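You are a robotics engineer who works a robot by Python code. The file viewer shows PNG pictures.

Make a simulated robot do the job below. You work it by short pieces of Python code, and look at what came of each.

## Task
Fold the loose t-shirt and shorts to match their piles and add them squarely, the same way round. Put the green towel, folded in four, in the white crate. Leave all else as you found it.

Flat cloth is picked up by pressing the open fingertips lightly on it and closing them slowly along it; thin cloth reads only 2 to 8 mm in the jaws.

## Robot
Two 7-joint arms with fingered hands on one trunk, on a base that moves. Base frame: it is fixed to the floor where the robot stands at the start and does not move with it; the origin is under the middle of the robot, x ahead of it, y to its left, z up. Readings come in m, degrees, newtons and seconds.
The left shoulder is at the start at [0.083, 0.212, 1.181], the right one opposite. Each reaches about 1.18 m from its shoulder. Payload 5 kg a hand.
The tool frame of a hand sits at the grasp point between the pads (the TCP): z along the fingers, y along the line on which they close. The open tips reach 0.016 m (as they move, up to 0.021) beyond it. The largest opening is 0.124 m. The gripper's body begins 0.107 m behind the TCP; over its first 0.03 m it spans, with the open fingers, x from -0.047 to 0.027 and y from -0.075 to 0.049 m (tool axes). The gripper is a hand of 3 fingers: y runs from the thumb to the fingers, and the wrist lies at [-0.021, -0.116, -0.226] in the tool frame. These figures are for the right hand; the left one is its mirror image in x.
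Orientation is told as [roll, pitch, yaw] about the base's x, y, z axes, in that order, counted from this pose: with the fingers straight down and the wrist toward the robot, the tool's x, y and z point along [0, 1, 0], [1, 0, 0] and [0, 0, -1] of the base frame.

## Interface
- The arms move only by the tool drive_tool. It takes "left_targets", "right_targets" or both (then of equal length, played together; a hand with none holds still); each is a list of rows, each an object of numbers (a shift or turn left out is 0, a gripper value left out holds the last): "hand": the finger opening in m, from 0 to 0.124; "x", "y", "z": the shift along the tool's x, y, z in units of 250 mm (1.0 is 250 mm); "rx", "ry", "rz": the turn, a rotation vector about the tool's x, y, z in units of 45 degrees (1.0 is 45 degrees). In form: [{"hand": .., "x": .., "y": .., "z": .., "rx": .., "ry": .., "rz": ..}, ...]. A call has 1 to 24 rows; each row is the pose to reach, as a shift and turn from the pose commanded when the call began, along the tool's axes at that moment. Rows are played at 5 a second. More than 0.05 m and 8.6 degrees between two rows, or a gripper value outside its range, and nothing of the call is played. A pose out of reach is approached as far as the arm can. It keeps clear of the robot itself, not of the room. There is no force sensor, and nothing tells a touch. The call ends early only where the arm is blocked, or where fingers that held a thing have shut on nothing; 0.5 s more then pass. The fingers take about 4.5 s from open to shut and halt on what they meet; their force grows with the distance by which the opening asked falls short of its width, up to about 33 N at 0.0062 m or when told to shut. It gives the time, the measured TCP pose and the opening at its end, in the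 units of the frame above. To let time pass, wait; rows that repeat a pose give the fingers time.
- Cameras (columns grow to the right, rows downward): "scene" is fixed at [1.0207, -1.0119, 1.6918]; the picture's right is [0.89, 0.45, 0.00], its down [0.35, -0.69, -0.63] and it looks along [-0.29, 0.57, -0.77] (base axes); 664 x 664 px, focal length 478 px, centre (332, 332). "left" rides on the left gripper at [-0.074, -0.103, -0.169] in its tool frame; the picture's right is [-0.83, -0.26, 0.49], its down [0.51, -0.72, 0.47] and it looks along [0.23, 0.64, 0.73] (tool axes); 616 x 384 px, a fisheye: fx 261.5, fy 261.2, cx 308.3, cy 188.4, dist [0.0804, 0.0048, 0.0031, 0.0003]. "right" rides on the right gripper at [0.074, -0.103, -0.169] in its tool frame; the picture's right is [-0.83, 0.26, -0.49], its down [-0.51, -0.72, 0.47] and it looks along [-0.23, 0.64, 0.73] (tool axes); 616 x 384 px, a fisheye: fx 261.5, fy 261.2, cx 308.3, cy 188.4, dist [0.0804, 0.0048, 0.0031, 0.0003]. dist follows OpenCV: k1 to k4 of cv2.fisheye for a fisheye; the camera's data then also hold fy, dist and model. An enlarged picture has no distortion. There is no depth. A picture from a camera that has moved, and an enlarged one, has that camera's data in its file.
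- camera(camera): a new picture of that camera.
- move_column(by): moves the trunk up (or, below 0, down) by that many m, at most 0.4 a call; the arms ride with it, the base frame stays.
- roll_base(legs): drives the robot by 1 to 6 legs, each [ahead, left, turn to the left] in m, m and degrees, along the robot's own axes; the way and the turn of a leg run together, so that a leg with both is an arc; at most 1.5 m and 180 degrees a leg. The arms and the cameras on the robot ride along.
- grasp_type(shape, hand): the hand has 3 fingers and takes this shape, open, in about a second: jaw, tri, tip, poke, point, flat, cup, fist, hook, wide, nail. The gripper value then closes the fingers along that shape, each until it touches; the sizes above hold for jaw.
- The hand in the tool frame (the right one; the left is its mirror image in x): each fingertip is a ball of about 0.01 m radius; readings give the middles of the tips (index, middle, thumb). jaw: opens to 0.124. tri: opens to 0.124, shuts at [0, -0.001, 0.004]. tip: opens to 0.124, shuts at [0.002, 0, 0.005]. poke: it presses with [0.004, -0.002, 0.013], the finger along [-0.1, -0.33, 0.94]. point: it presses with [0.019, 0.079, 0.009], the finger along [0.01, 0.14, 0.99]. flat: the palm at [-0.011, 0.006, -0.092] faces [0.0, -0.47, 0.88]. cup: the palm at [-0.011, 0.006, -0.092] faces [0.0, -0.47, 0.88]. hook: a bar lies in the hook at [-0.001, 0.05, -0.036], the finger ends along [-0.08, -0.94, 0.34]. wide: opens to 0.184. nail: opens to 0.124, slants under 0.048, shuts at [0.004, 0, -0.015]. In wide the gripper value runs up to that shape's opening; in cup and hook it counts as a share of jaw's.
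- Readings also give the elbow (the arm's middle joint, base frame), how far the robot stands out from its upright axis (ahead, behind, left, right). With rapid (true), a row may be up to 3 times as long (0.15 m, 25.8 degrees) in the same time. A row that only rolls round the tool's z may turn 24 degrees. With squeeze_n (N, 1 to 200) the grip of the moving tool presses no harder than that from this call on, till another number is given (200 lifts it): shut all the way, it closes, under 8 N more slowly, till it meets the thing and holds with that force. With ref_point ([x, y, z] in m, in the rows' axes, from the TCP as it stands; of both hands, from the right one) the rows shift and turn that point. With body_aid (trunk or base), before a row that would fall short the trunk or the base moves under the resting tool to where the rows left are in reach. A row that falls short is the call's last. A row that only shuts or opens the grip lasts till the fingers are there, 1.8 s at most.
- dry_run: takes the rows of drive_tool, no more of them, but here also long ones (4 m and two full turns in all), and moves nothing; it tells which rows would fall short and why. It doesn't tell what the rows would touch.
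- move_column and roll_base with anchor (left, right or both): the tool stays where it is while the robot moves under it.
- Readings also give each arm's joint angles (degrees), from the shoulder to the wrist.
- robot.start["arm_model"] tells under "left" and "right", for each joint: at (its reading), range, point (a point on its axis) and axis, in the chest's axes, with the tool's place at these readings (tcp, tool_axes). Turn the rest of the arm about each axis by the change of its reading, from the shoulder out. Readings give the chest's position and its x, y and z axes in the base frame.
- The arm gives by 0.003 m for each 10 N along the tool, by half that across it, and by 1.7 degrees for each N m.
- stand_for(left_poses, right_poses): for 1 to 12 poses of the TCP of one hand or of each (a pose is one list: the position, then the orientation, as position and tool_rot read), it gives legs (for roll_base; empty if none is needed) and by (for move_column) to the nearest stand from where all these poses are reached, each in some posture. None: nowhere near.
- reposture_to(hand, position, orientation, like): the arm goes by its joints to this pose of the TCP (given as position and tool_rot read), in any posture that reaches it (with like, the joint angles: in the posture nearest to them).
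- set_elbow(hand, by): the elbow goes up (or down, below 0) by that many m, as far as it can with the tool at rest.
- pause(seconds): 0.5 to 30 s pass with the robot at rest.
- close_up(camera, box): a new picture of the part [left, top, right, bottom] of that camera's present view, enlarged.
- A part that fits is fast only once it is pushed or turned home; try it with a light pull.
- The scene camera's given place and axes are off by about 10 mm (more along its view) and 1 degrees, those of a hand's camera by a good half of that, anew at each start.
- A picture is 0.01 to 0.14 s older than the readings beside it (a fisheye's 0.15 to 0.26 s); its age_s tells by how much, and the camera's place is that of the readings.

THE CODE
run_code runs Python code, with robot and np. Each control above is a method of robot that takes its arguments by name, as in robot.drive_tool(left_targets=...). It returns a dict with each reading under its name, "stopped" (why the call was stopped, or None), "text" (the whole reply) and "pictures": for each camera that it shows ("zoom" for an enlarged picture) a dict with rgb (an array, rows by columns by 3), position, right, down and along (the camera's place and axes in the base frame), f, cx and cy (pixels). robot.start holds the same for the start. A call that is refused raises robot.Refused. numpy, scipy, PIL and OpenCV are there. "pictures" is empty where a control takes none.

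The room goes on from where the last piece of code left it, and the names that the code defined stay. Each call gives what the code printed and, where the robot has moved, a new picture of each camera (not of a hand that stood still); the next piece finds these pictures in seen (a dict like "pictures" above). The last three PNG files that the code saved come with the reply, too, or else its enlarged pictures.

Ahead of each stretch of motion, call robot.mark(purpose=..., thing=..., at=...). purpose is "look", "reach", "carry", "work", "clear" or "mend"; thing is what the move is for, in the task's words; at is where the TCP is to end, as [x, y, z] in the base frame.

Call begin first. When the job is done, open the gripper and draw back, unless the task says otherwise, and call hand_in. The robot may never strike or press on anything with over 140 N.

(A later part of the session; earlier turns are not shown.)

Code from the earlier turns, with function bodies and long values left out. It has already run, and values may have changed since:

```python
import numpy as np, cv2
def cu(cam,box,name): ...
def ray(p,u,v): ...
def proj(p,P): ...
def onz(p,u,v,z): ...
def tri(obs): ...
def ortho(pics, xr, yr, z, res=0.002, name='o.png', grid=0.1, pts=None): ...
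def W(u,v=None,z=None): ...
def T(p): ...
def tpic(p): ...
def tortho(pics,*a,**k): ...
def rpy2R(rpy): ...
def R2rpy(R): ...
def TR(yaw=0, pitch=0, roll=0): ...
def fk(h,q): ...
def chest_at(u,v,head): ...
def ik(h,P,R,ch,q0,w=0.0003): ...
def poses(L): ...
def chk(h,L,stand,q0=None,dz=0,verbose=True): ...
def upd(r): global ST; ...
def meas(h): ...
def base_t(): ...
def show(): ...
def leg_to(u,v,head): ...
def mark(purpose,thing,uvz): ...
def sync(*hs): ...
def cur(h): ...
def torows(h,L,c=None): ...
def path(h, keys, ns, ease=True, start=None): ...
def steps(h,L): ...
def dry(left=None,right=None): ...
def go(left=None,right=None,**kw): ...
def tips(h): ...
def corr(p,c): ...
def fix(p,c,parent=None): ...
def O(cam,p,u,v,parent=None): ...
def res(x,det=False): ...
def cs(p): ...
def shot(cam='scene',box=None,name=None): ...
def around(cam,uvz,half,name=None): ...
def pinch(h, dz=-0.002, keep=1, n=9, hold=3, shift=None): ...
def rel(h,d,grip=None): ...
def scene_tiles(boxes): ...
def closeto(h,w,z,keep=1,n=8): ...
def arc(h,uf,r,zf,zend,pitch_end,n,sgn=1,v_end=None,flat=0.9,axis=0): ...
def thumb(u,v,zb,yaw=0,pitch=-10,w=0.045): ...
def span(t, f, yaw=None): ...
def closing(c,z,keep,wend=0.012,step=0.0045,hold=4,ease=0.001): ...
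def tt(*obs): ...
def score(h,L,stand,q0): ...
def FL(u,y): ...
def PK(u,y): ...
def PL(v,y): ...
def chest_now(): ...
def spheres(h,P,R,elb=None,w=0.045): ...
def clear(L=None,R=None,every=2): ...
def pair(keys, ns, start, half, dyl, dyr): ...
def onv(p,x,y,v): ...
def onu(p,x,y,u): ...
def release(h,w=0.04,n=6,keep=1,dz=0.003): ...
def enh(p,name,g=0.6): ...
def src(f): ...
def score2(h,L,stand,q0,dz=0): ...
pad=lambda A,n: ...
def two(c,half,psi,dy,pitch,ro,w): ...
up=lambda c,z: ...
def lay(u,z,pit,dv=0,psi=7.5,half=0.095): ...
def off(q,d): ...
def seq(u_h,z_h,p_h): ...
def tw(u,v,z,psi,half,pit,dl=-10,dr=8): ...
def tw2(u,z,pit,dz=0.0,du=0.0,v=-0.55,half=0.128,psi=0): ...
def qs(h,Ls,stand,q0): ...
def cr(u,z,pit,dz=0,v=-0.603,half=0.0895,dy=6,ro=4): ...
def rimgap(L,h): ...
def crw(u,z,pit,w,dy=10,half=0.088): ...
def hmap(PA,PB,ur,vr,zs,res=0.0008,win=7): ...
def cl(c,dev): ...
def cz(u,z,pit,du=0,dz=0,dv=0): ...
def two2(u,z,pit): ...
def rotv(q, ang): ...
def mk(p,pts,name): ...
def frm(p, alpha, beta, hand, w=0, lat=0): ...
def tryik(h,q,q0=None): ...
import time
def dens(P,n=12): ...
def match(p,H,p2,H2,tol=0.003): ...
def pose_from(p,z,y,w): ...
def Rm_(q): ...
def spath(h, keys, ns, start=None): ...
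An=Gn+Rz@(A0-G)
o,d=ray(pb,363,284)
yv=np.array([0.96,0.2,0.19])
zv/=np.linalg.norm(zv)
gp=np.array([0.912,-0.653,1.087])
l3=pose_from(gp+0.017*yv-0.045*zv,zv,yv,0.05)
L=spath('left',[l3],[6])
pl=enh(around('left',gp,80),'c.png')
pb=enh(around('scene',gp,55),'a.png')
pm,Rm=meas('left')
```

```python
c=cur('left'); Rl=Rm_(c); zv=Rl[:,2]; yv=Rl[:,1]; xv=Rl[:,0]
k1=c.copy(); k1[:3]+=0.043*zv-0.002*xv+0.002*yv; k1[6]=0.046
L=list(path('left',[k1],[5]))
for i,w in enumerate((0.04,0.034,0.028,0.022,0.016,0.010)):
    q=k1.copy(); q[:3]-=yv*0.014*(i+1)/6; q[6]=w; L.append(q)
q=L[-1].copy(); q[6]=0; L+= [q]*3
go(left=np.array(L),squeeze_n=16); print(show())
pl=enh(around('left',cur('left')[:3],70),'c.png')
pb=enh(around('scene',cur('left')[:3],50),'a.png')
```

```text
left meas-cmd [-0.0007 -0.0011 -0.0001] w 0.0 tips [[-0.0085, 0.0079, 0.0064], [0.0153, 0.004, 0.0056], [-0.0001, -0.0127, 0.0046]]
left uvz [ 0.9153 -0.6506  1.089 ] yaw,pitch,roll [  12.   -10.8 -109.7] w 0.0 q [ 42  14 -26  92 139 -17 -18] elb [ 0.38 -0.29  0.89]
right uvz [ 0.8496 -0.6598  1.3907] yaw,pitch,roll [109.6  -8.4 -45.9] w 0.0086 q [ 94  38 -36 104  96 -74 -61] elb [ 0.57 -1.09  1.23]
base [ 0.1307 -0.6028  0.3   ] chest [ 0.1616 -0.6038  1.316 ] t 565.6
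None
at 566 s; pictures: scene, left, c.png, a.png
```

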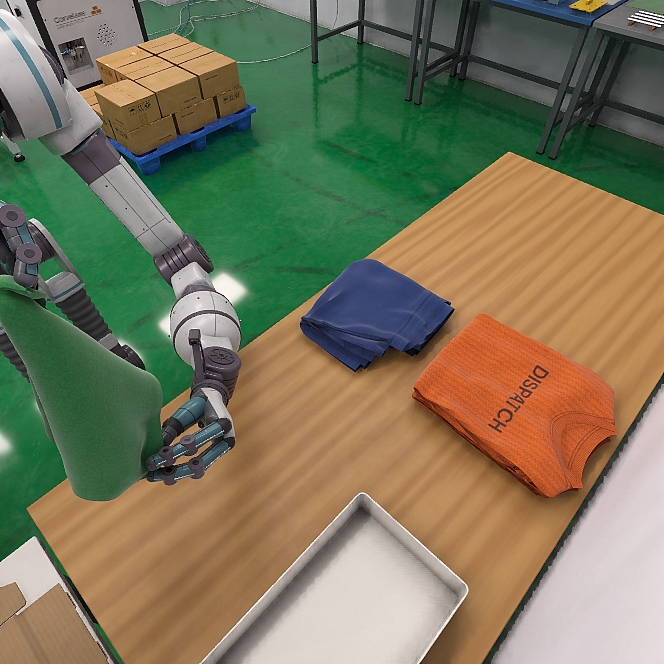

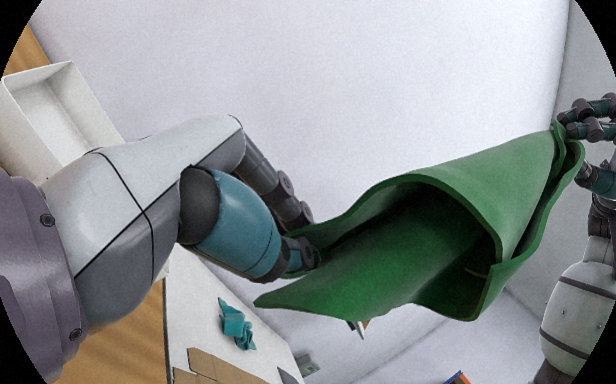

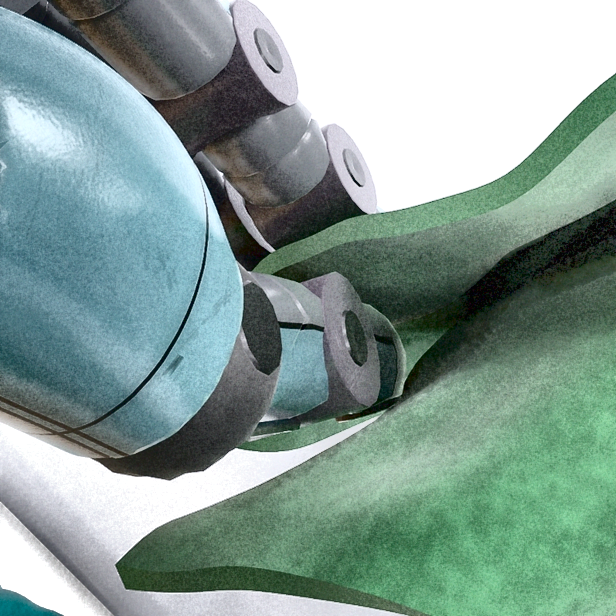

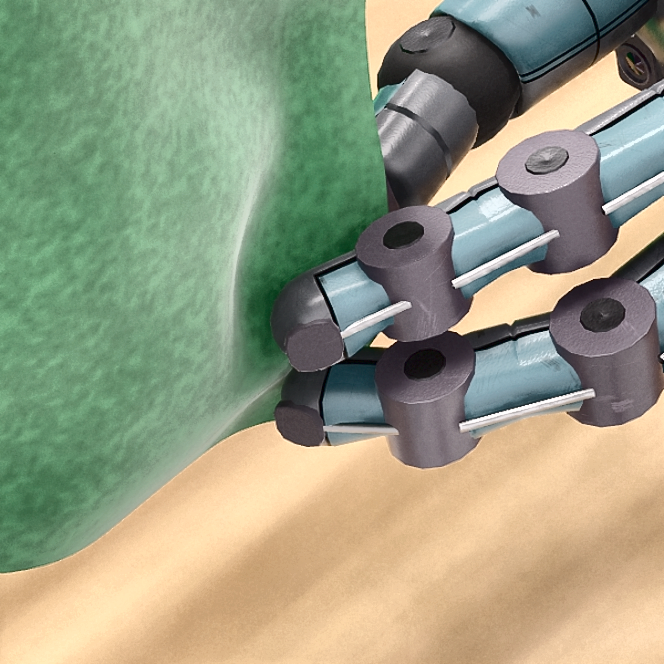

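```python
l1=frm((0.95,-0.61,1.17),85,-40,'left',lat=15); l2=frm((0.965,-0.585,1.28),40,20,'left',lat=20); l3=frm((0.95,-0.58,1.33),0,65,'left',lat=15)
r1=frm((0.815,-0.69,1.35),8,45,'right',lat=10); r2=frm((0.775,-0.70,1.27),4,50,'right',lat=8); r3=frm((0.765,-0.69,1.19),0,58,'right',lat=5)
ns=[11,12,9]
L=spath('left',[l1,l2,l3],ns); R=spath('right',[r1,r2,r3],ns); print(steps('left',L),steps('right',R)); clear(L,R)
print(np.linalg.norm(L[:,:3]-R[:,:3],axis=1).round(2))
dry(L[3::4],R[3::4])
q=None
for a in L[3::4]:
    q,e,el=tryik('left',a,q); print(q,e,el)
```

```text
(np.float64(0.011632424328120896), np.float64(8.428094497052328)) (np.float64(0.012050375749668905), np.float64(1.5607996280442653))
gap (np.float64(0.043), 14, 8, 2) max u (np.float64(1.026), 'left', 14, 2) lowest body (np.float64(0.822), 'left', 0, 14)
[0.31 0.3  0.3  0.29 0.28 0.27 0.27 0.26 0.25 0.24 0.24 0.23 0.23 0.22 0.22 0.22 0.21 0.21 0.21 0.22 0.22 0.22 0.22 0.22 0.23 0.23 0.24 0.24 0.25 0.25 0.26 0.26]
every row is in reach
left fingertips at the last pose, as now bent (base frame): [[0.738, -0.839, 1.321], [0.75, -0.837, 1.343], [0.751, -0.822, 1.327]]
right fingertips at the last pose, as now bent (base frame): [[0.534, -0.869, 1.181], [0.545, -0.873, 1.202], [0.53, -0.892, 1.186]]
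[ 56.  32. -46.  98. 143.  -1. -13.] 0.0001 [ 0.44 -0.16  0.98]
[ 118.   43. -115.  105.  162.   20.   -2.] 0.0003 [ 0.55 -0.09  1.35]
[ 147.   27. -145.  103.  162.   14.    8.] 0.0033 [ 0.54 -0.19  1.55]
[ 152.   27. -145.  100.  162.    7.  -13.] 0.0027 [ 0.52 -0.19  1.58]
[ 157.   24. -145.   97.  105.   -3.   25.] 0.0024 [ 0.51 -0.22  1.61]
[ 157.   26. -141.   99.   82.   -6.   22.] 0.0003 [ 0.5  -0.2   1.61]
[ 151.   37. -130.  104.   60.   -2.    4.] 0.0001 [ 0.49 -0.12  1.55]
[ 151.   39. -131.  104.   51.    6.   -5.] 0.0 [ 0.49 -0.11  1.55]
at 569 s; pictures: scene
```

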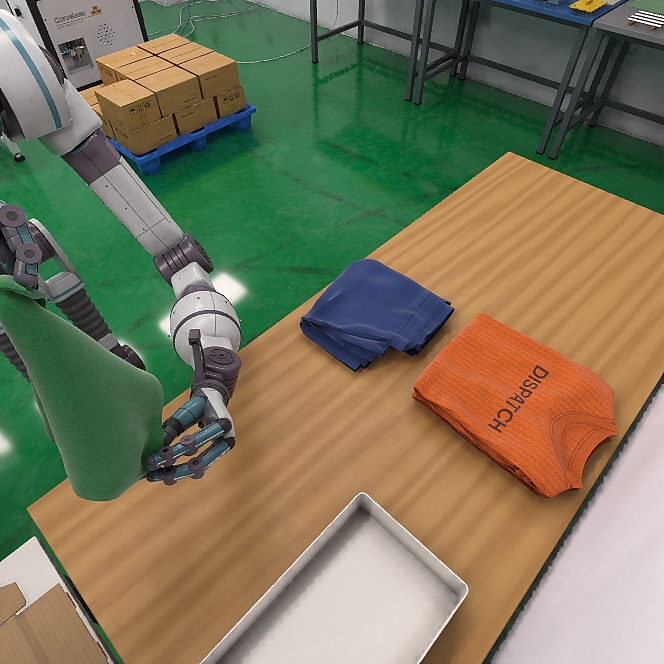

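```python
l1=frm((0.945,-0.60,1.15),62,-50,'left',lat=8); l2=frm((0.965,-0.575,1.26),25,10,'left',lat=18); l3=frm((0.95,-0.57,1.33),0,60,'left',lat=15)
r1=frm((0.81,-0.70,1.35),8,45,'right',lat=10); r2=frm((0.765,-0.72,1.26),4,50,'right',lat=8); r3=frm((0.76,-0.70,1.19),0,58,'right',lat=5)
ns=[11,11,9]
L=spath('left',[l1,l2,l3],ns); R=spath('right',[r1,r2,r3],ns); print(steps('left',L),steps('right',R)); clear(L,R,1)
print(np.linalg.norm(L[:,:3]-R[:,:3],axis=1).round(2))
q=None
for i,a in enumerate(L):
    q,e,el=tryik('left',a,q)
    if i%3==0: print(q,e,el)
dry(L[:24],R[:24])
```

```text
(np.float64(0.011506834952073604), np.float64(8.051952600273308)) (np.float64(0.010752350675716742), np.float64(1.556627948641403))
gap (np.float64(0.154), 13, 8, 2) max u (np.float64(1.03), 'left', 12, 3) lowest body (np.float64(0.822), 'left', 0, 14)
[0.31 0.3  0.3  0.3  0.29 0.28 0.28 0.27 0.27 0.27 0.26 0.26 0.25 0.25 0.24 0.24 0.24 0.24 0.24 0.24 0.25 0.25 0.25 0.25 0.25 0.25 0.26 0.26 0.27 0.27 0.27]
[ 43.  15. -27.  92. 139. -17. -17.] 0.0 [ 0.39 -0.28  0.89]
[ 53.  28. -39.  93. 136. -14.  -8.] 0.0 [ 0.44 -0.19  0.96]
[ 76.  41. -63.  92. 130. -16.   8.] 0.0 [ 0.5  -0.1   1.11]
[ 96.  43. -78.  88. 119. -31.  20.] 0.0 [ 0.54 -0.09  1.23]
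[102.  41. -79.  86. 114. -40.  13.] 0.0 [ 0.56 -0.1   1.26]
[106.  40. -78.  85. 110. -44.   0.] 0.0 [ 0.57 -0.11  1.29]
[109.  39. -78.  86. 106. -47. -12.] 0.0 [ 0.57 -0.11  1.31]
[113.  39. -78.  88. 102. -49. -24.] 0.0 [ 0.57 -0.12  1.34]
[113.  42. -77.  95.  96. -43. -38.] 0.0 [ 0.56 -0.1   1.33]
[111.  45. -75. 100.  93. -37. -55.] 0.0 [ 0.54 -0.08  1.32]
[110.  46. -74. 102.  93. -34. -65.] 0.0 [ 0.53 -0.07  1.32]
every row is in reach
left fingertips at the last pose, as now bent (base frame): [[0.749, -0.837, 1.274], [0.772, -0.831, 1.283], [0.758, -0.818, 1.272]]
right fingertips at the last pose, as now bent (base frame): [[0.522, -0.894, 1.233], [0.535, -0.899, 1.253], [0.521, -0.918, 1.238]]
at 572 s; pictures: scene
```

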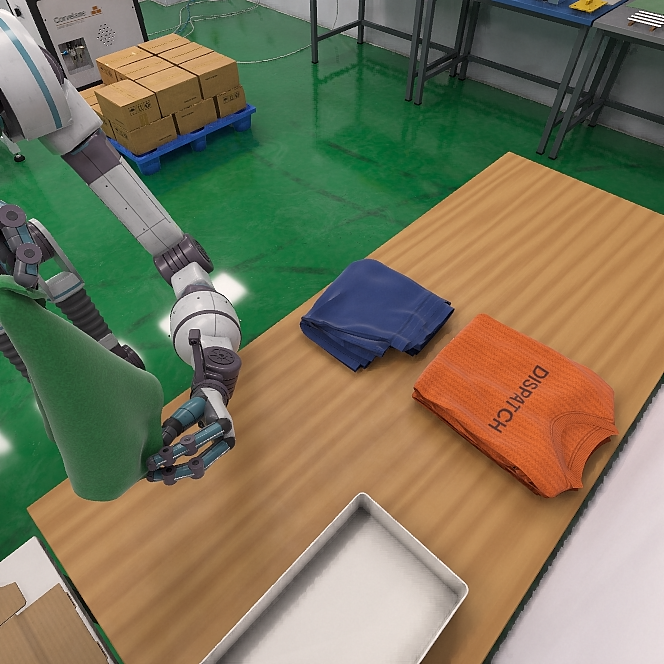

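```python
mark('mend','green towel',l3[:3])
go(L,R); print(show())
pl=enh(around('left',cur('left')[:3],70),'c.png')
```

```text
left meas-cmd [-0.0004 -0.001   0.    ] w 0.0 tips [[-0.0094, 0.0076, 0.0064], [0.0157, 0.0029, 0.005], [-0.0014, -0.0122, 0.0049]]
right meas-cmd [-0.0007  0.0002  0.0006] w 0.0086 tips [[0.009, 0.0118, 0.0044], [-0.0145, 0.0112, 0.0029], [0.0013, -0.0107, 0.0031]]
left uvz [ 0.9496 -0.571   1.33  ] yaw,pitch,roll [-103.2   -7.6   60.7] w 0.0 q [112  47 -77 102  95 -32 -66] elb [ 0.53 -0.07  1.33]
right uvz [ 0.7593 -0.6998  1.1906] yaw,pitch,roll [ 94.3  -2.6 -58.2] w 0.0086 q [ 65  54 -36 137  58 -55 -43] elb [ 0.42 -1.19  1.12]
base [ 0.1307 -0.6028  0.3   ] chest [ 0.1616 -0.6039  1.316 ] t 579.0
None
at 579 s; pictures: scene, right, left, c.png
```

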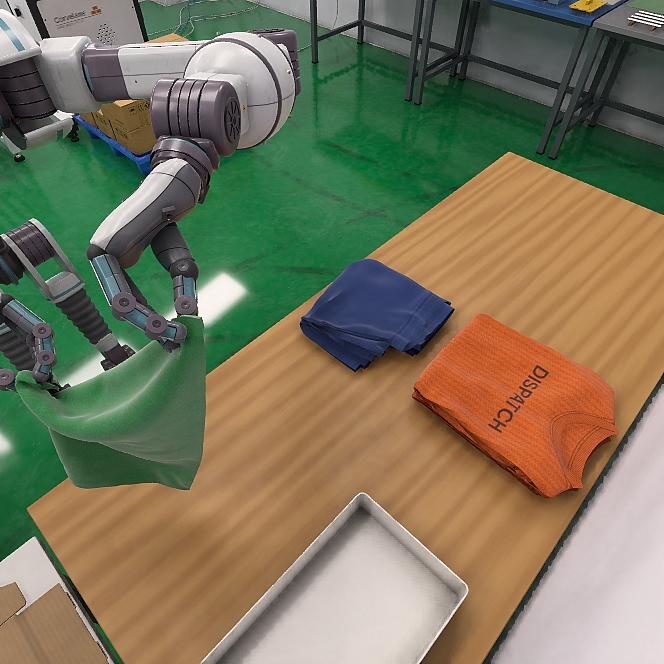

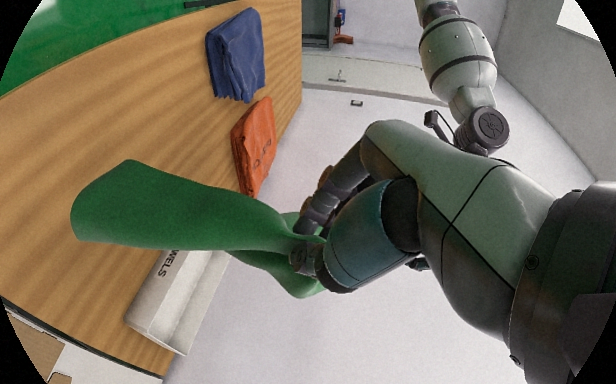

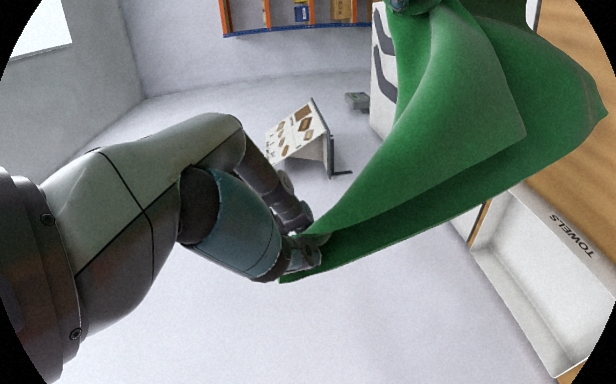

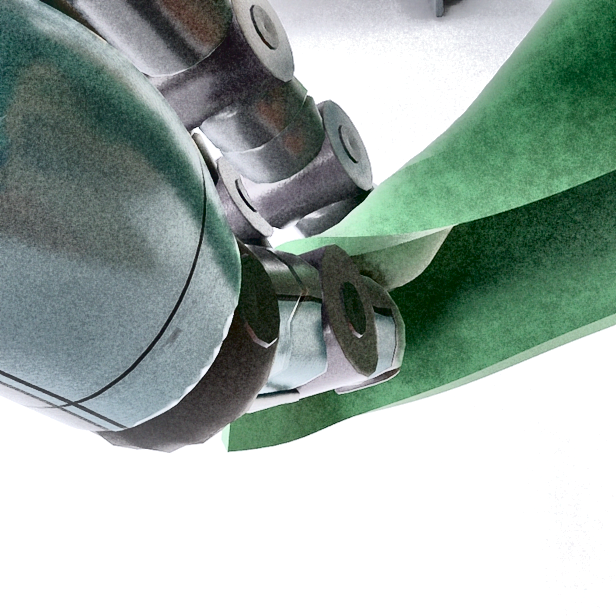

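```python
c=cur('right'); o1=c.copy(); o1[6]=0.025; o2=c.copy(); o2[6]=0.04
r4=frm((0.765,-0.725,1.09),12,70,'right',w=0.07,lat=8)
R=np.r_[[o1,o2],spath('right',[r4],[8],start=o2)]; print(steps('right',R),tryik('right',r4)); clear(None,R)
mark('mend','green towel',r4[:3])
go(right=R); print(show())
time.sleep(2.5)
pa=enh(shot('right'),'b.png'); pl=enh(shot('left'),'c.png'); pb=enh(around('scene',(0.93,-0.58,1.08),120),'a.png')
```

```text
(np.float64(0.018946661517692618), np.float64(3.489561414112922)) (array([ 46.,  62., -35., 130.,  82., -26., -90.]), 0.0003, array([ 0.32, -1.23,  1.11]))
gap (np.float64(0.171), 0, 3, 2) max u (np.float64(0.971), 'left', 9, 0) lowest body (np.float64(1.047), 'right', 4, 14)
right meas-cmd [-0.0009  0.0004  0.0006] w 0.0678 tips [[0.0092, 0.0437, 0.0051], [-0.016, 0.0454, 0.005], [-0.0004, -0.0453, 0.0037]]
left uvz [ 0.9496 -0.5709  1.3299] yaw,pitch,roll [-103.2   -7.6   60.7] w 0.0 q [112  47 -77 102  95 -32 -66] elb [ 0.53 -0.07  1.33]
right uvz [ 0.7641 -0.7246  1.0906] yaw,pitch,roll [109.6  -2.9 -70.4] w 0.0678 q [ 52  66 -42 130  83 -22 -90] elb [ 0.32 -1.24  1.14]
base [ 0.1307 -0.6028  0.3   ] chest [ 0.1616 -0.6039  1.316 ] t 582.8
None
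at 586 s; pictures: scene, right, b.png, c.png, a.png
```

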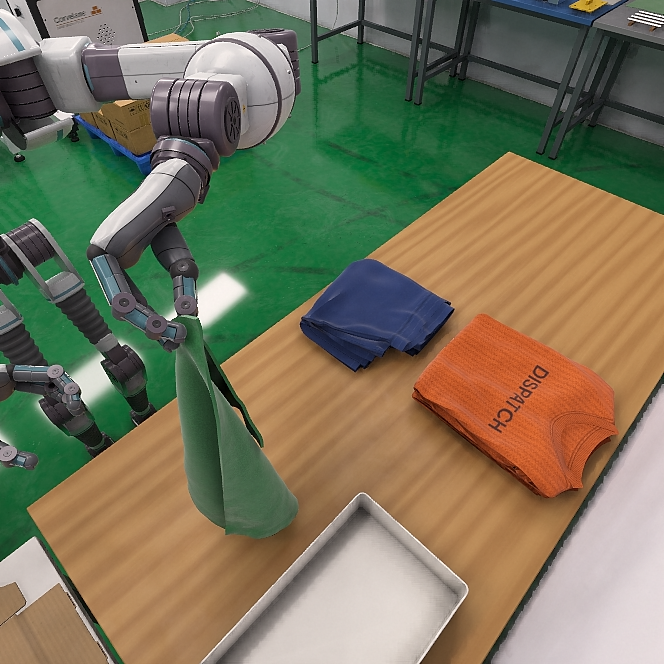

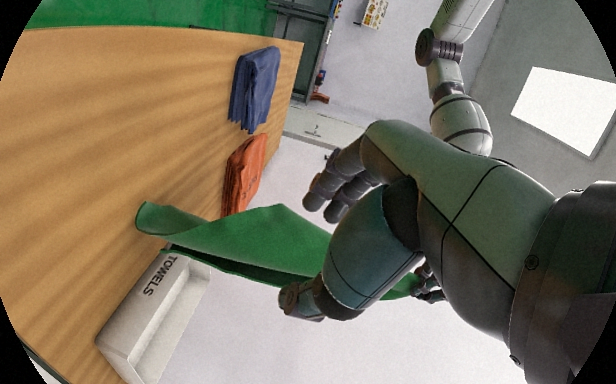

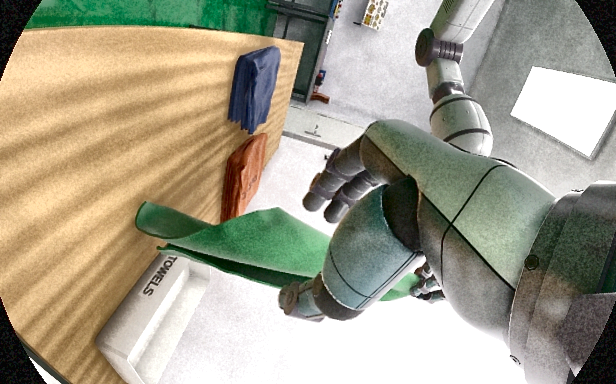

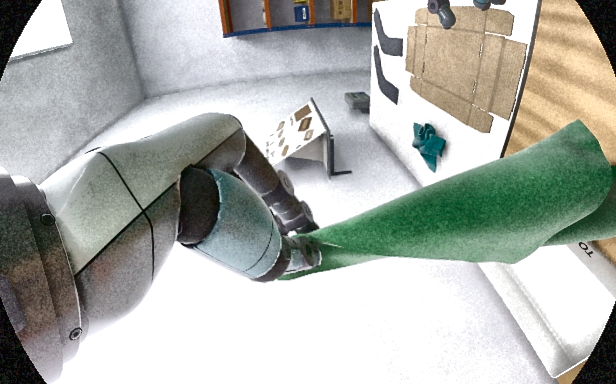

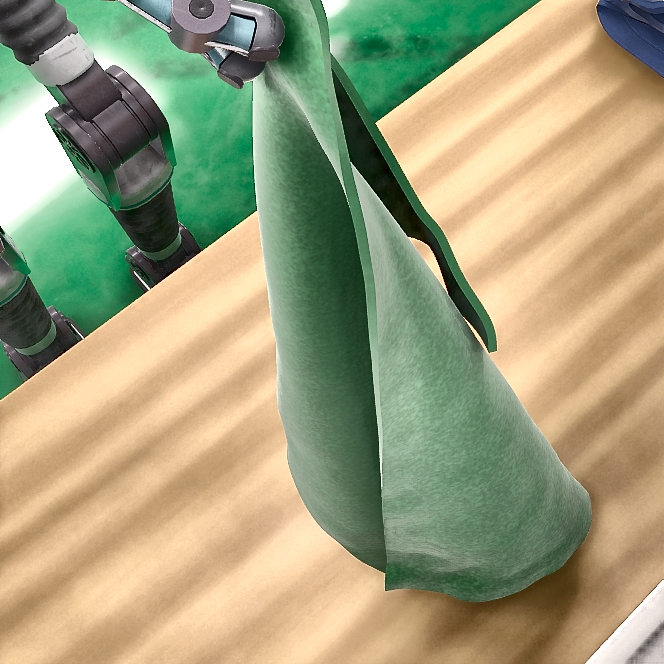

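```python
time.sleep(2.5)
pa=enh(shot('right',[170,170,340,310]),'b.png'); pb=enh(shot('scene',[180,330,310,460]),'a.png'); pl=enh(shot('left',[440,110,616,290]),'c.png')
```

```text
at 589 s; pictures: b.png, a.png, c.png
```

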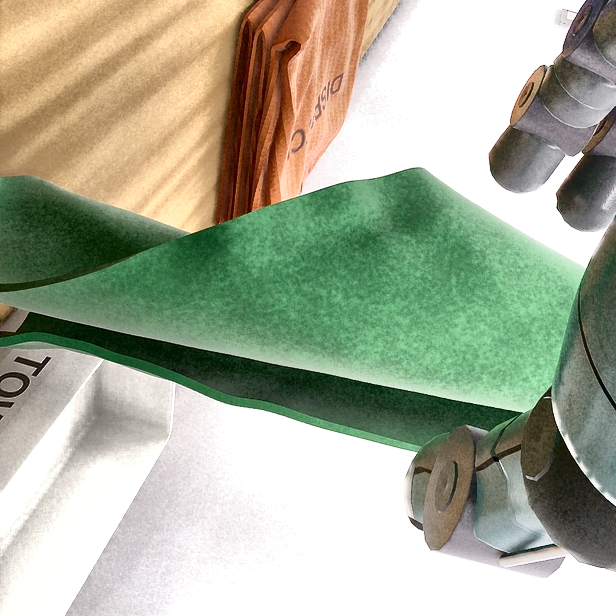

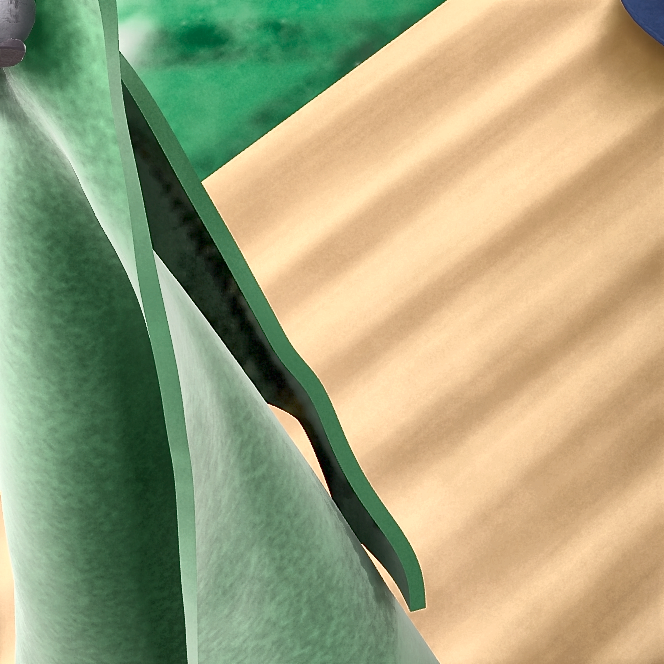

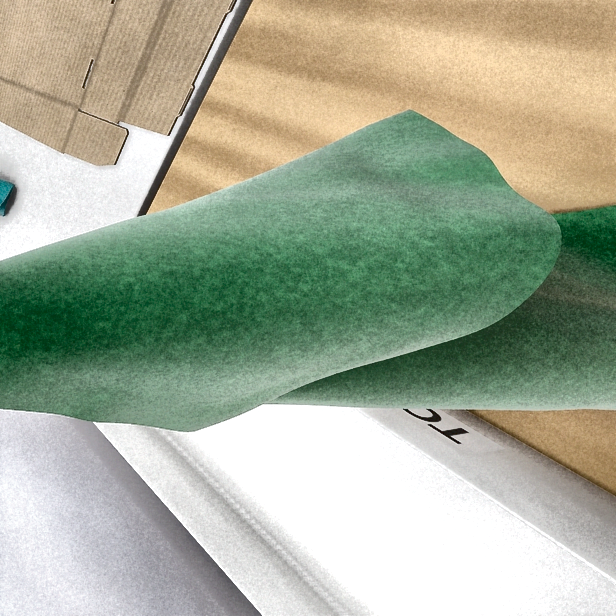

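```python
print('B',tt((pl,193,431),(pb,425,609)))
match(pl,[(120,425),(60,415),(5,407)],pb,[(426,608),(420,560),(400,515),(360,465),(325,390),(295,350),(205,185),(122,52)])
print()
match(pl,[(230,416),(265,403),(330,374),(420,348),(490,322),(535,288)],pb,[(424,609),(410,608),(385,565),(362,543),(330,490),(298,415),(268,403)],0.004)
print('D?',[T(onz(shot('scene'),225,534,z)).round(3) for z in (0.82,0.85)])
```

```text
B (array([ 1.0079, -0.5391,  1.1022]), [0.003, 0.003])
(120, 425) [([0.971, -0.53, 1.167], 317, 380)]
(60, 415) [([0.959, -0.531, 1.198], 261, 288)]
(5, 407) [([0.949, -0.532, 1.225], 216, 205)]

(230, 416) [([0.985, -0.535, 1.101], 370, 551)]
(265, 403) [([0.974, -0.532, 1.093], 354, 529)]
(330, 374) [([0.944, -0.523, 1.094], 310, 443)]
(420, 348) [([0.925, -0.516, 1.079], 294, 413)]
(490, 322) [([0.913, -0.515, 1.066], 279, 407)]
(535, 288) [([0.902, -0.515, 1.056], 268, 403)]
D? [array([ 0.958, -0.622,  0.82 ]), array([ 0.969, -0.624,  0.85 ])]
at 592 s; pictures: none, as the robot has not moved
```

```python
for P in ((0.95,-0.50,1.31),(0.90,-0.42,1.31),(1.0,-0.45,1.31)):
  for (al,be,la) in ((170,0,0),(170,-20,-20),(170,10,-30),(150,-10,-10),(150,20,-30),(190,-20,-30)):
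    k1=frm(((0.95+P[0])/2,(-0.57+P[1])/2,1.32),al/2,25,'left',lat=20); k2=frm(P,al,be,'left',lat=la)
    L=spath('left',[k1,k2],[10,10]); q=None; em=0; q6=0
    for a in L:
        q,e,el=tryik('left',a,q); em=max(em,e); q6=min(q6,q[5])
    print(P,al,be,la,q,em,q6,el)
```

```text
(0.95, -0.5, 1.31) 170 0 0 [ 138.   16. -108.   70.   88. -113.  124.] 0.0001 -113.0 [ 0.6  -0.29  1.52]
(0.95, -0.5, 1.31) 170 -20 -20 [ 114.   29.  -67.   88.   64. -113.  131.] 0.0001 -113.0 [ 0.61 -0.18  1.35]
(0.95, -0.5, 1.31) 170 10 -30 [ 131.   20.  -97.   58.  104. -113.  116.] 0.0001 -113.0 [ 0.61 -0.26  1.47]
(0.95, -0.5, 1.31) 150 -10 -10 [ 118.   27.  -73.   84.   65. -113.  109.] 0.0001 -113.0 [ 0.61 -0.2   1.38]
(0.95, -0.5, 1.31) 150 20 -30 [ 137.   10. -119.   44.  117. -113.   85.] 0.0001 -113.0 [ 0.61 -0.34  1.51]
(0.95, -0.5, 1.31) 190 -20 -30 [ 114.   30.  -68.   88.   70. -113.  151.] 0.0001 -113.0 [ 0.61 -0.18  1.35]
(0.9, -0.42, 1.31) 170 0 0 [ 141.   27. -109.   85.   88. -113.  126.] 0.0001 -113.0 [ 0.56 -0.2   1.53]
(0.9, -0.42, 1.31) 170 -20 -20 [ 114.   40.  -67.   99.   69. -113.  131.] 0.0001 -113.0 [ 0.56 -0.1   1.35]
(0.9, -0.42, 1.31) 170 10 -30 [ 133.   32.  -97.   72.  105. -113.  118.] 0.0001 -113.0 [ 0.57 -0.16  1.47]
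(0.9, -0.42, 1.31) 150 -10 -10 [ 119.   38.  -74.   95.   69. -113.  110.] 0.0001 -113.0 [ 0.57 -0.12  1.38]
(0.9, -0.42, 1.31) 150 20 -30 [ 139.   24. -114.   63.  112. -113.   91.] 0.0001 -113.0 [ 0.58 -0.23  1.52]
(0.9, -0.42, 1.31) 190 -20 -30 [ 115.   41.  -68.   98.   75. -112.  151.] 0.0001 -113.0 [ 0.56 -0.1   1.36]
(1.0, -0.45, 1.31) 170 0 0 [ 133.   16. -104.   61.   79. -113.  114.] 0.0001 -113.0 [ 0.61 -0.29  1.48]
(1.0, -0.45, 1.31) 170 -20 -20 [ 110.   28.  -59.   80.   56. -113.  120.] 0.0001 -113.0 [ 0.61 -0.19  1.32]
(1.0, -0.45, 1.31) 170 10 -30 [ 130.   16. -100.   42.  101. -113.  103.] 0.0001 -113.0 [ 0.62 -0.29  1.46]
(1.0, -0.45, 1.31) 150 -10 -10 [ 113.   26.  -65.   76.   55. -113.   98.] 0.0001 -113.0 [ 0.62 -0.21  1.35]
(1.0, -0.45, 1.31) 150 20 -30 [ 133.    0. -143.   19.  132. -113.   66.] 0.001 -113.0 [ 0.63 -0.41  1.47]
(1.0, -0.45, 1.31) 190 -20 -30 [ 111.   29.  -61.   80.   62. -113.  140.] 0.0001 -113.0 [ 0.61 -0.19  1.33]
at 592 s; pictures: none, as the robot has not moved
```

```python
k1=frm((0.95,-0.52,1.32),80,25,'left',lat=20); k2=frm((0.95,-0.47,1.31),162,-15,'left',lat=-5)
r5=frm((0.775,-0.50,1.10),-8,70,'right',w=0.07,lat=0)
L=spath('left',[k1,k2],[12,12]); R=spath('right',[r5],[24]); print(steps('left',L),steps('right',R),tryik('right',r5)); clear(L,R); dry(L,R)
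```

```text
(np.float64(0.005636069022547663), np.float64(10.4626913374063)) (np.float64(0.01405763407663097), np.float64(1.7242405174491857)) (array([ 47.,  11., -44., 130.,   0., -71., -51.]), 0.0002, array([ 0.42, -0.88,  0.9 ]))
gap (np.float64(0.197), 16, 11, 5) max u (np.float64(1.017), 'left', 14, 2) lowest body (np.float64(0.84), 'right', 22, 14)
every row is in reach
left fingertips at the last pose, as now bent (base frame): [[0.785, -0.726, 1.307], [0.762, -0.716, 1.302], [0.767, -0.736, 1.307]]
right fingertips at the last pose, as now bent (base frame): [[0.617, -0.663, 1.09], [0.625, -0.666, 1.114], [0.58, -0.745, 1.099]]
at 595 s; pictures: scene
```

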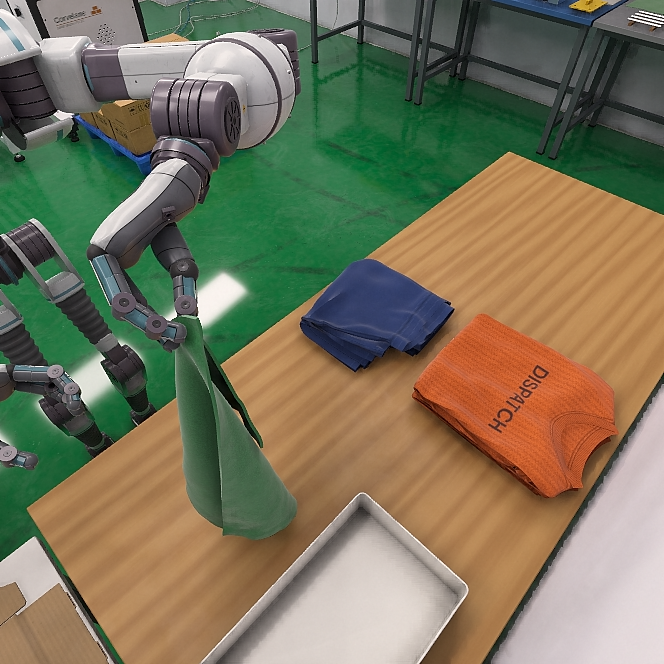

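```python
k1=frm((0.95,-0.52,1.355),80,25,'left',lat=20); k2=frm((0.95,-0.47,1.352),162,-15,'left',lat=-5)
r5=frm((0.775,-0.50,1.135),-8,70,'right',w=0.07,lat=0)
L=spath('left',[k1,k2],[15,15]); R=spath('right',[r5],[30]); print(steps('left',L),steps('right',R)); dry(L[1::2],R[1::2])
mark('mend','green towel',r5[:3])
go(L,R); print(show())
time.sleep(2.5)
pa=enh(shot('right'),'b.png'); pb=enh(around('scene',(0.92,-0.48,1.12),120),'a.png')
```

```text
(np.float64(0.004999714669499231), np.float64(8.380200414138752)) (np.float64(0.011466671212555433), np.float64(1.3805445746763558))
every row is in reach
left fingertips at the last pose, as now bent (base frame): [[0.785, -0.726, 1.349], [0.762, -0.716, 1.344], [0.767, -0.736, 1.349]]
right fingertips at the last pose, as now bent (base frame): [[0.617, -0.663, 1.125], [0.625, -0.666, 1.149], [0.58, -0.745, 1.134]]
left meas-cmd [-0.0005 -0.001  -0.0002] w 0.0 tips [[-0.009, 0.0047, 0.0051], [0.0155, 0.0028, 0.0051], [0.0023, -0.0116, 0.0044]]
right meas-cmd [-0.0006  0.0004  0.0005] w 0.0685 tips [[0.0092, 0.0437, 0.0051], [-0.016, 0.0454, 0.005], [-0.0004, -0.0453, 0.0037]]
left uvz [ 0.9495 -0.471   1.3518] yaw,pitch,roll [ 70.4   4.7 -14.9] w 0.0 q [ 132   29  -89   85   72 -110  124] elb [ 0.59 -0.19  1.47]
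right uvz [ 0.7744 -0.4996  1.1355] yaw,pitch,roll [ 81.9  -0.2 -70.1] w 0.0685 q [ 56  15 -48 131   3 -75 -43] elb [ 0.47 -0.91  0.94]
base [ 0.1307 -0.6028  0.3   ] chest [ 0.1621 -0.6039  1.3154] t 604.5
None
at 607 s; pictures: scene, right, left, b.png, a.png
```

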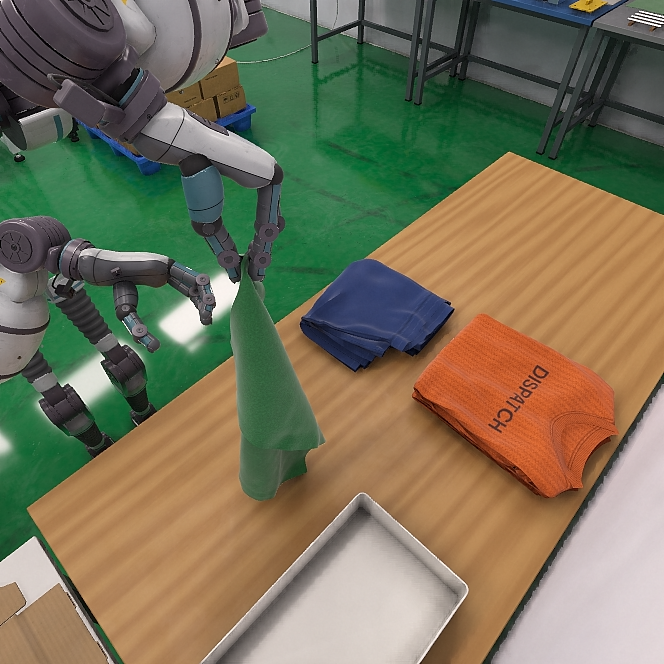

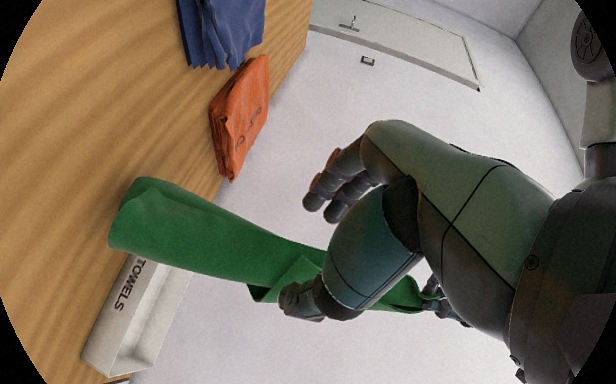

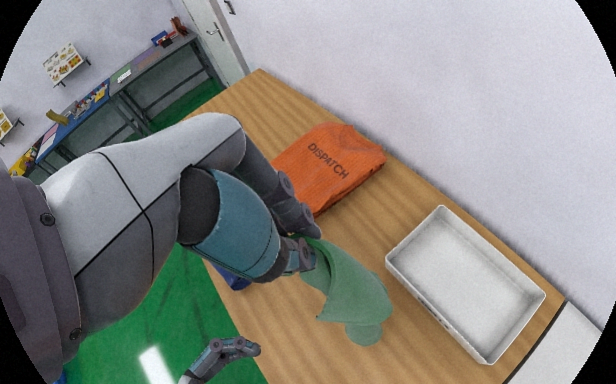

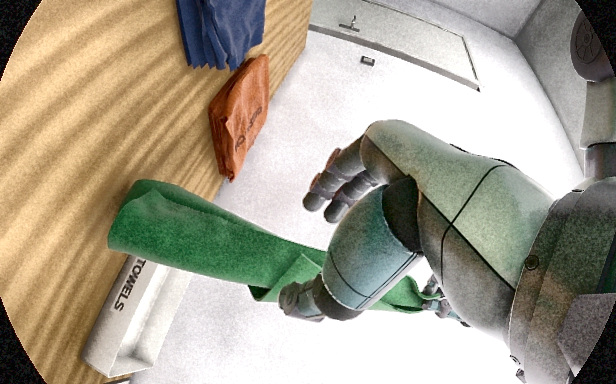

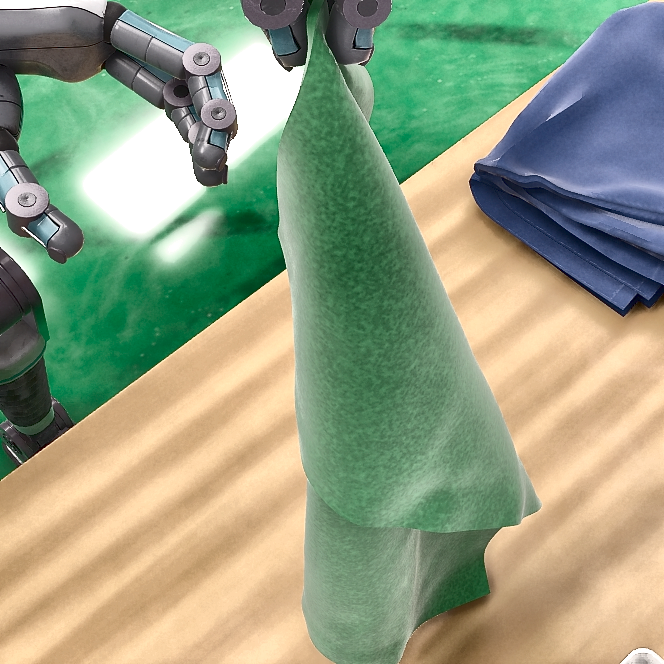

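```python
time.sleep(2.5)
pa=enh(shot('right',[235,225,345,325]),'b.png'); pl=enh(shot('left',[285,235,405,355]),'c.png')
```

```text
at 609 s; pictures: b.png, c.png
```

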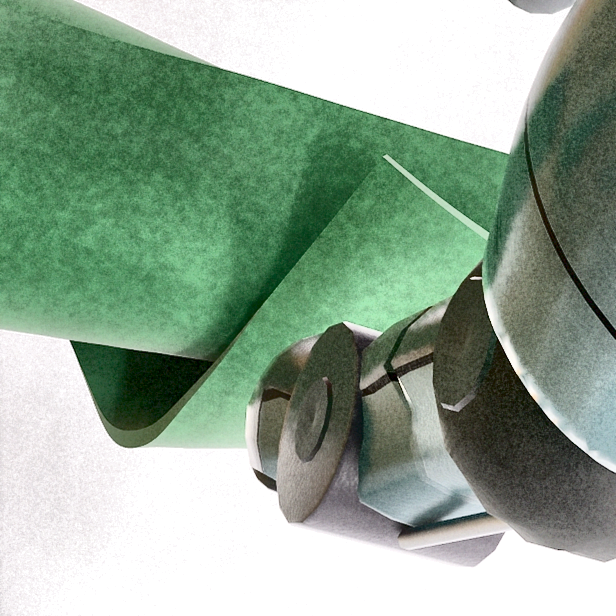

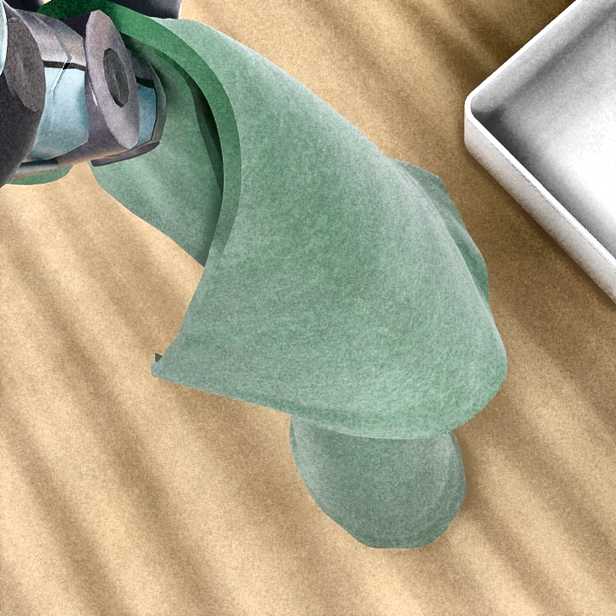

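```python
print('B',tt((pa,384,157),(pl,152,375)), tt((pa,384,157),(pl,155,355)))
print('short'); match(pa,[(410,178),(445,205),(485,235)],pl,[(152,375),(156,355),(163,357),(180,330),(200,285),(222,235),(240,175),(238,115)],0.003)
print('hem'); match(pa,[(355,193),(320,235),(270,298),(215,370),(170,422),(135,446)],pl,[(152,375),(220,394),(290,414),(350,430),(410,438),(455,428),(490,398),(507,360)],0.003)
```

```text
B (array([ 0.8919, -0.4687,  1.1356]), [0.0057, 0.0057]) (array([ 0.8969, -0.4657,  1.1361]), [0.0045, 0.0045])
short
(410, 178) [([0.962, -0.442, 1.149], 239, 160)]
(445, 205) [([0.962, -0.446, 1.161], 239, 160)]
(485, 235) [([0.96, -0.452, 1.174], 239, 167)]
hem
(355, 193) [([0.893, -0.473, 1.133], 152, 375)]
(320, 235) [([0.901, -0.483, 1.128], 186, 384)]
(270, 298) [([0.913, -0.498, 1.122], 246, 401)]
(215, 370) [([0.929, -0.516, 1.114], 320, 422)]
(170, 422) [([0.94, -0.528, 1.108], 372, 433)]
(135, 446) [([0.948, -0.535, 1.101], 402, 437)]
at 609 s; pictures: none, as the robot has not moved
```

```python
hem=np.array([0.742,-0.568,-0.34]); sh=np.array([0.38,-0.035,0.92]); yv=np.array([0.535,0.81,-0.19]); gp=np.array([0.9256,-0.500,1.149])
zv=np.array([0.80,-0.50,-0.33]); zv/=np.linalg.norm(zv)
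r6=pose_from(gp-0.075*zv-0.02*yv,zv,yv,0.05); k2=frm((0.95,-0.47,1.352),180,-15,'left',lat=-8)
L=spath('left',[k2],[10]); R=spath('right',[r6],[10]); print(r6.round(3),steps('left',L),steps('right',R),tryik('right',r6),tryik('left',k2)); clear(L,R); dry(L,R)
```

```text
[  0.855  -0.479   1.178  61.33    9.444 -70.445   0.05 ] (np.float64(1.2412670766236366e-16), np.float64(2.5846172802893737)) (np.float64(0.01376078912259905), np.float64(3.355839452041168)) (array([ 68.,   1., -51., 113., -11., -94., -41.]), 0.0, array([ 0.55, -0.8 ,  1.  ])) (array([ 135.,   25.,  -96.,   79.,   81., -113.,  139.]), 0.0, array([ 0.59, -0.22,  1.5 ]))
gap (np.float64(0.149), 9, 0, 2) max u (np.float64(0.996), 'left', 9, 8) lowest body (np.float64(0.871), 'right', 0, 14)
every row is in reach
left fingertips at the last pose, as now bent (base frame): [[0.784, -0.724, 1.35], [0.76, -0.719, 1.343], [0.768, -0.736, 1.35]]
right fingertips at the last pose, as now bent (base frame): [[0.71, -0.677, 1.161], [0.72, -0.68, 1.184], [0.649, -0.739, 1.184]]
at 609 s; pictures: scene
```

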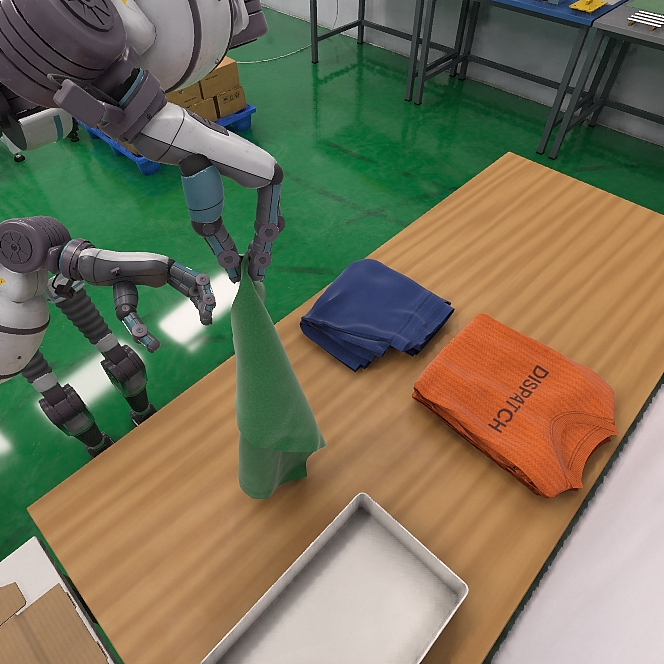

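```python
mark('mend','green towel',gp)
go(L,R); print(show())
time.sleep(2.5)
pa=enh(around('right',gp,75),'b.png'); pl=enh(around('left',gp,55),'c.png'); pb=enh(around('scene',gp,60),'a.png')
```

```text
left meas-cmd [-0.0004 -0.0005 -0.0001] w 0.0 tips [[-0.009, 0.0047, 0.0051], [0.0156, 0.0039, 0.0048], [0.0025, -0.0109, 0.0037]]
right meas-cmd [-0.0007  0.0002  0.    ] w 0.0506 tips [[0.0088, 0.034, 0.0044], [-0.0145, 0.035, 0.0055], [0.0009, -0.0362, 0.0034]]
left uvz [ 0.9496 -0.4705  1.3519] yaw,pitch,roll [ 88.    7.5 -15.2] w 0.0 q [ 143   23 -109   79   90 -105  140] elb [ 0.56 -0.23  1.55]
right uvz [ 0.8541 -0.4784  1.1776] yaw,pitch,roll [ 61.2   9.4 -70.5] w 0.0506 q [ 71   4 -54 113  -8 -95 -37] elb [ 0.57 -0.81  1.02]
base [ 0.1307 -0.6028  0.3   ] chest [ 0.1618 -0.6037  1.3156] t 611.4
None
at 613 s; pictures: scene, right, left, b.png, c.png, a.png
```

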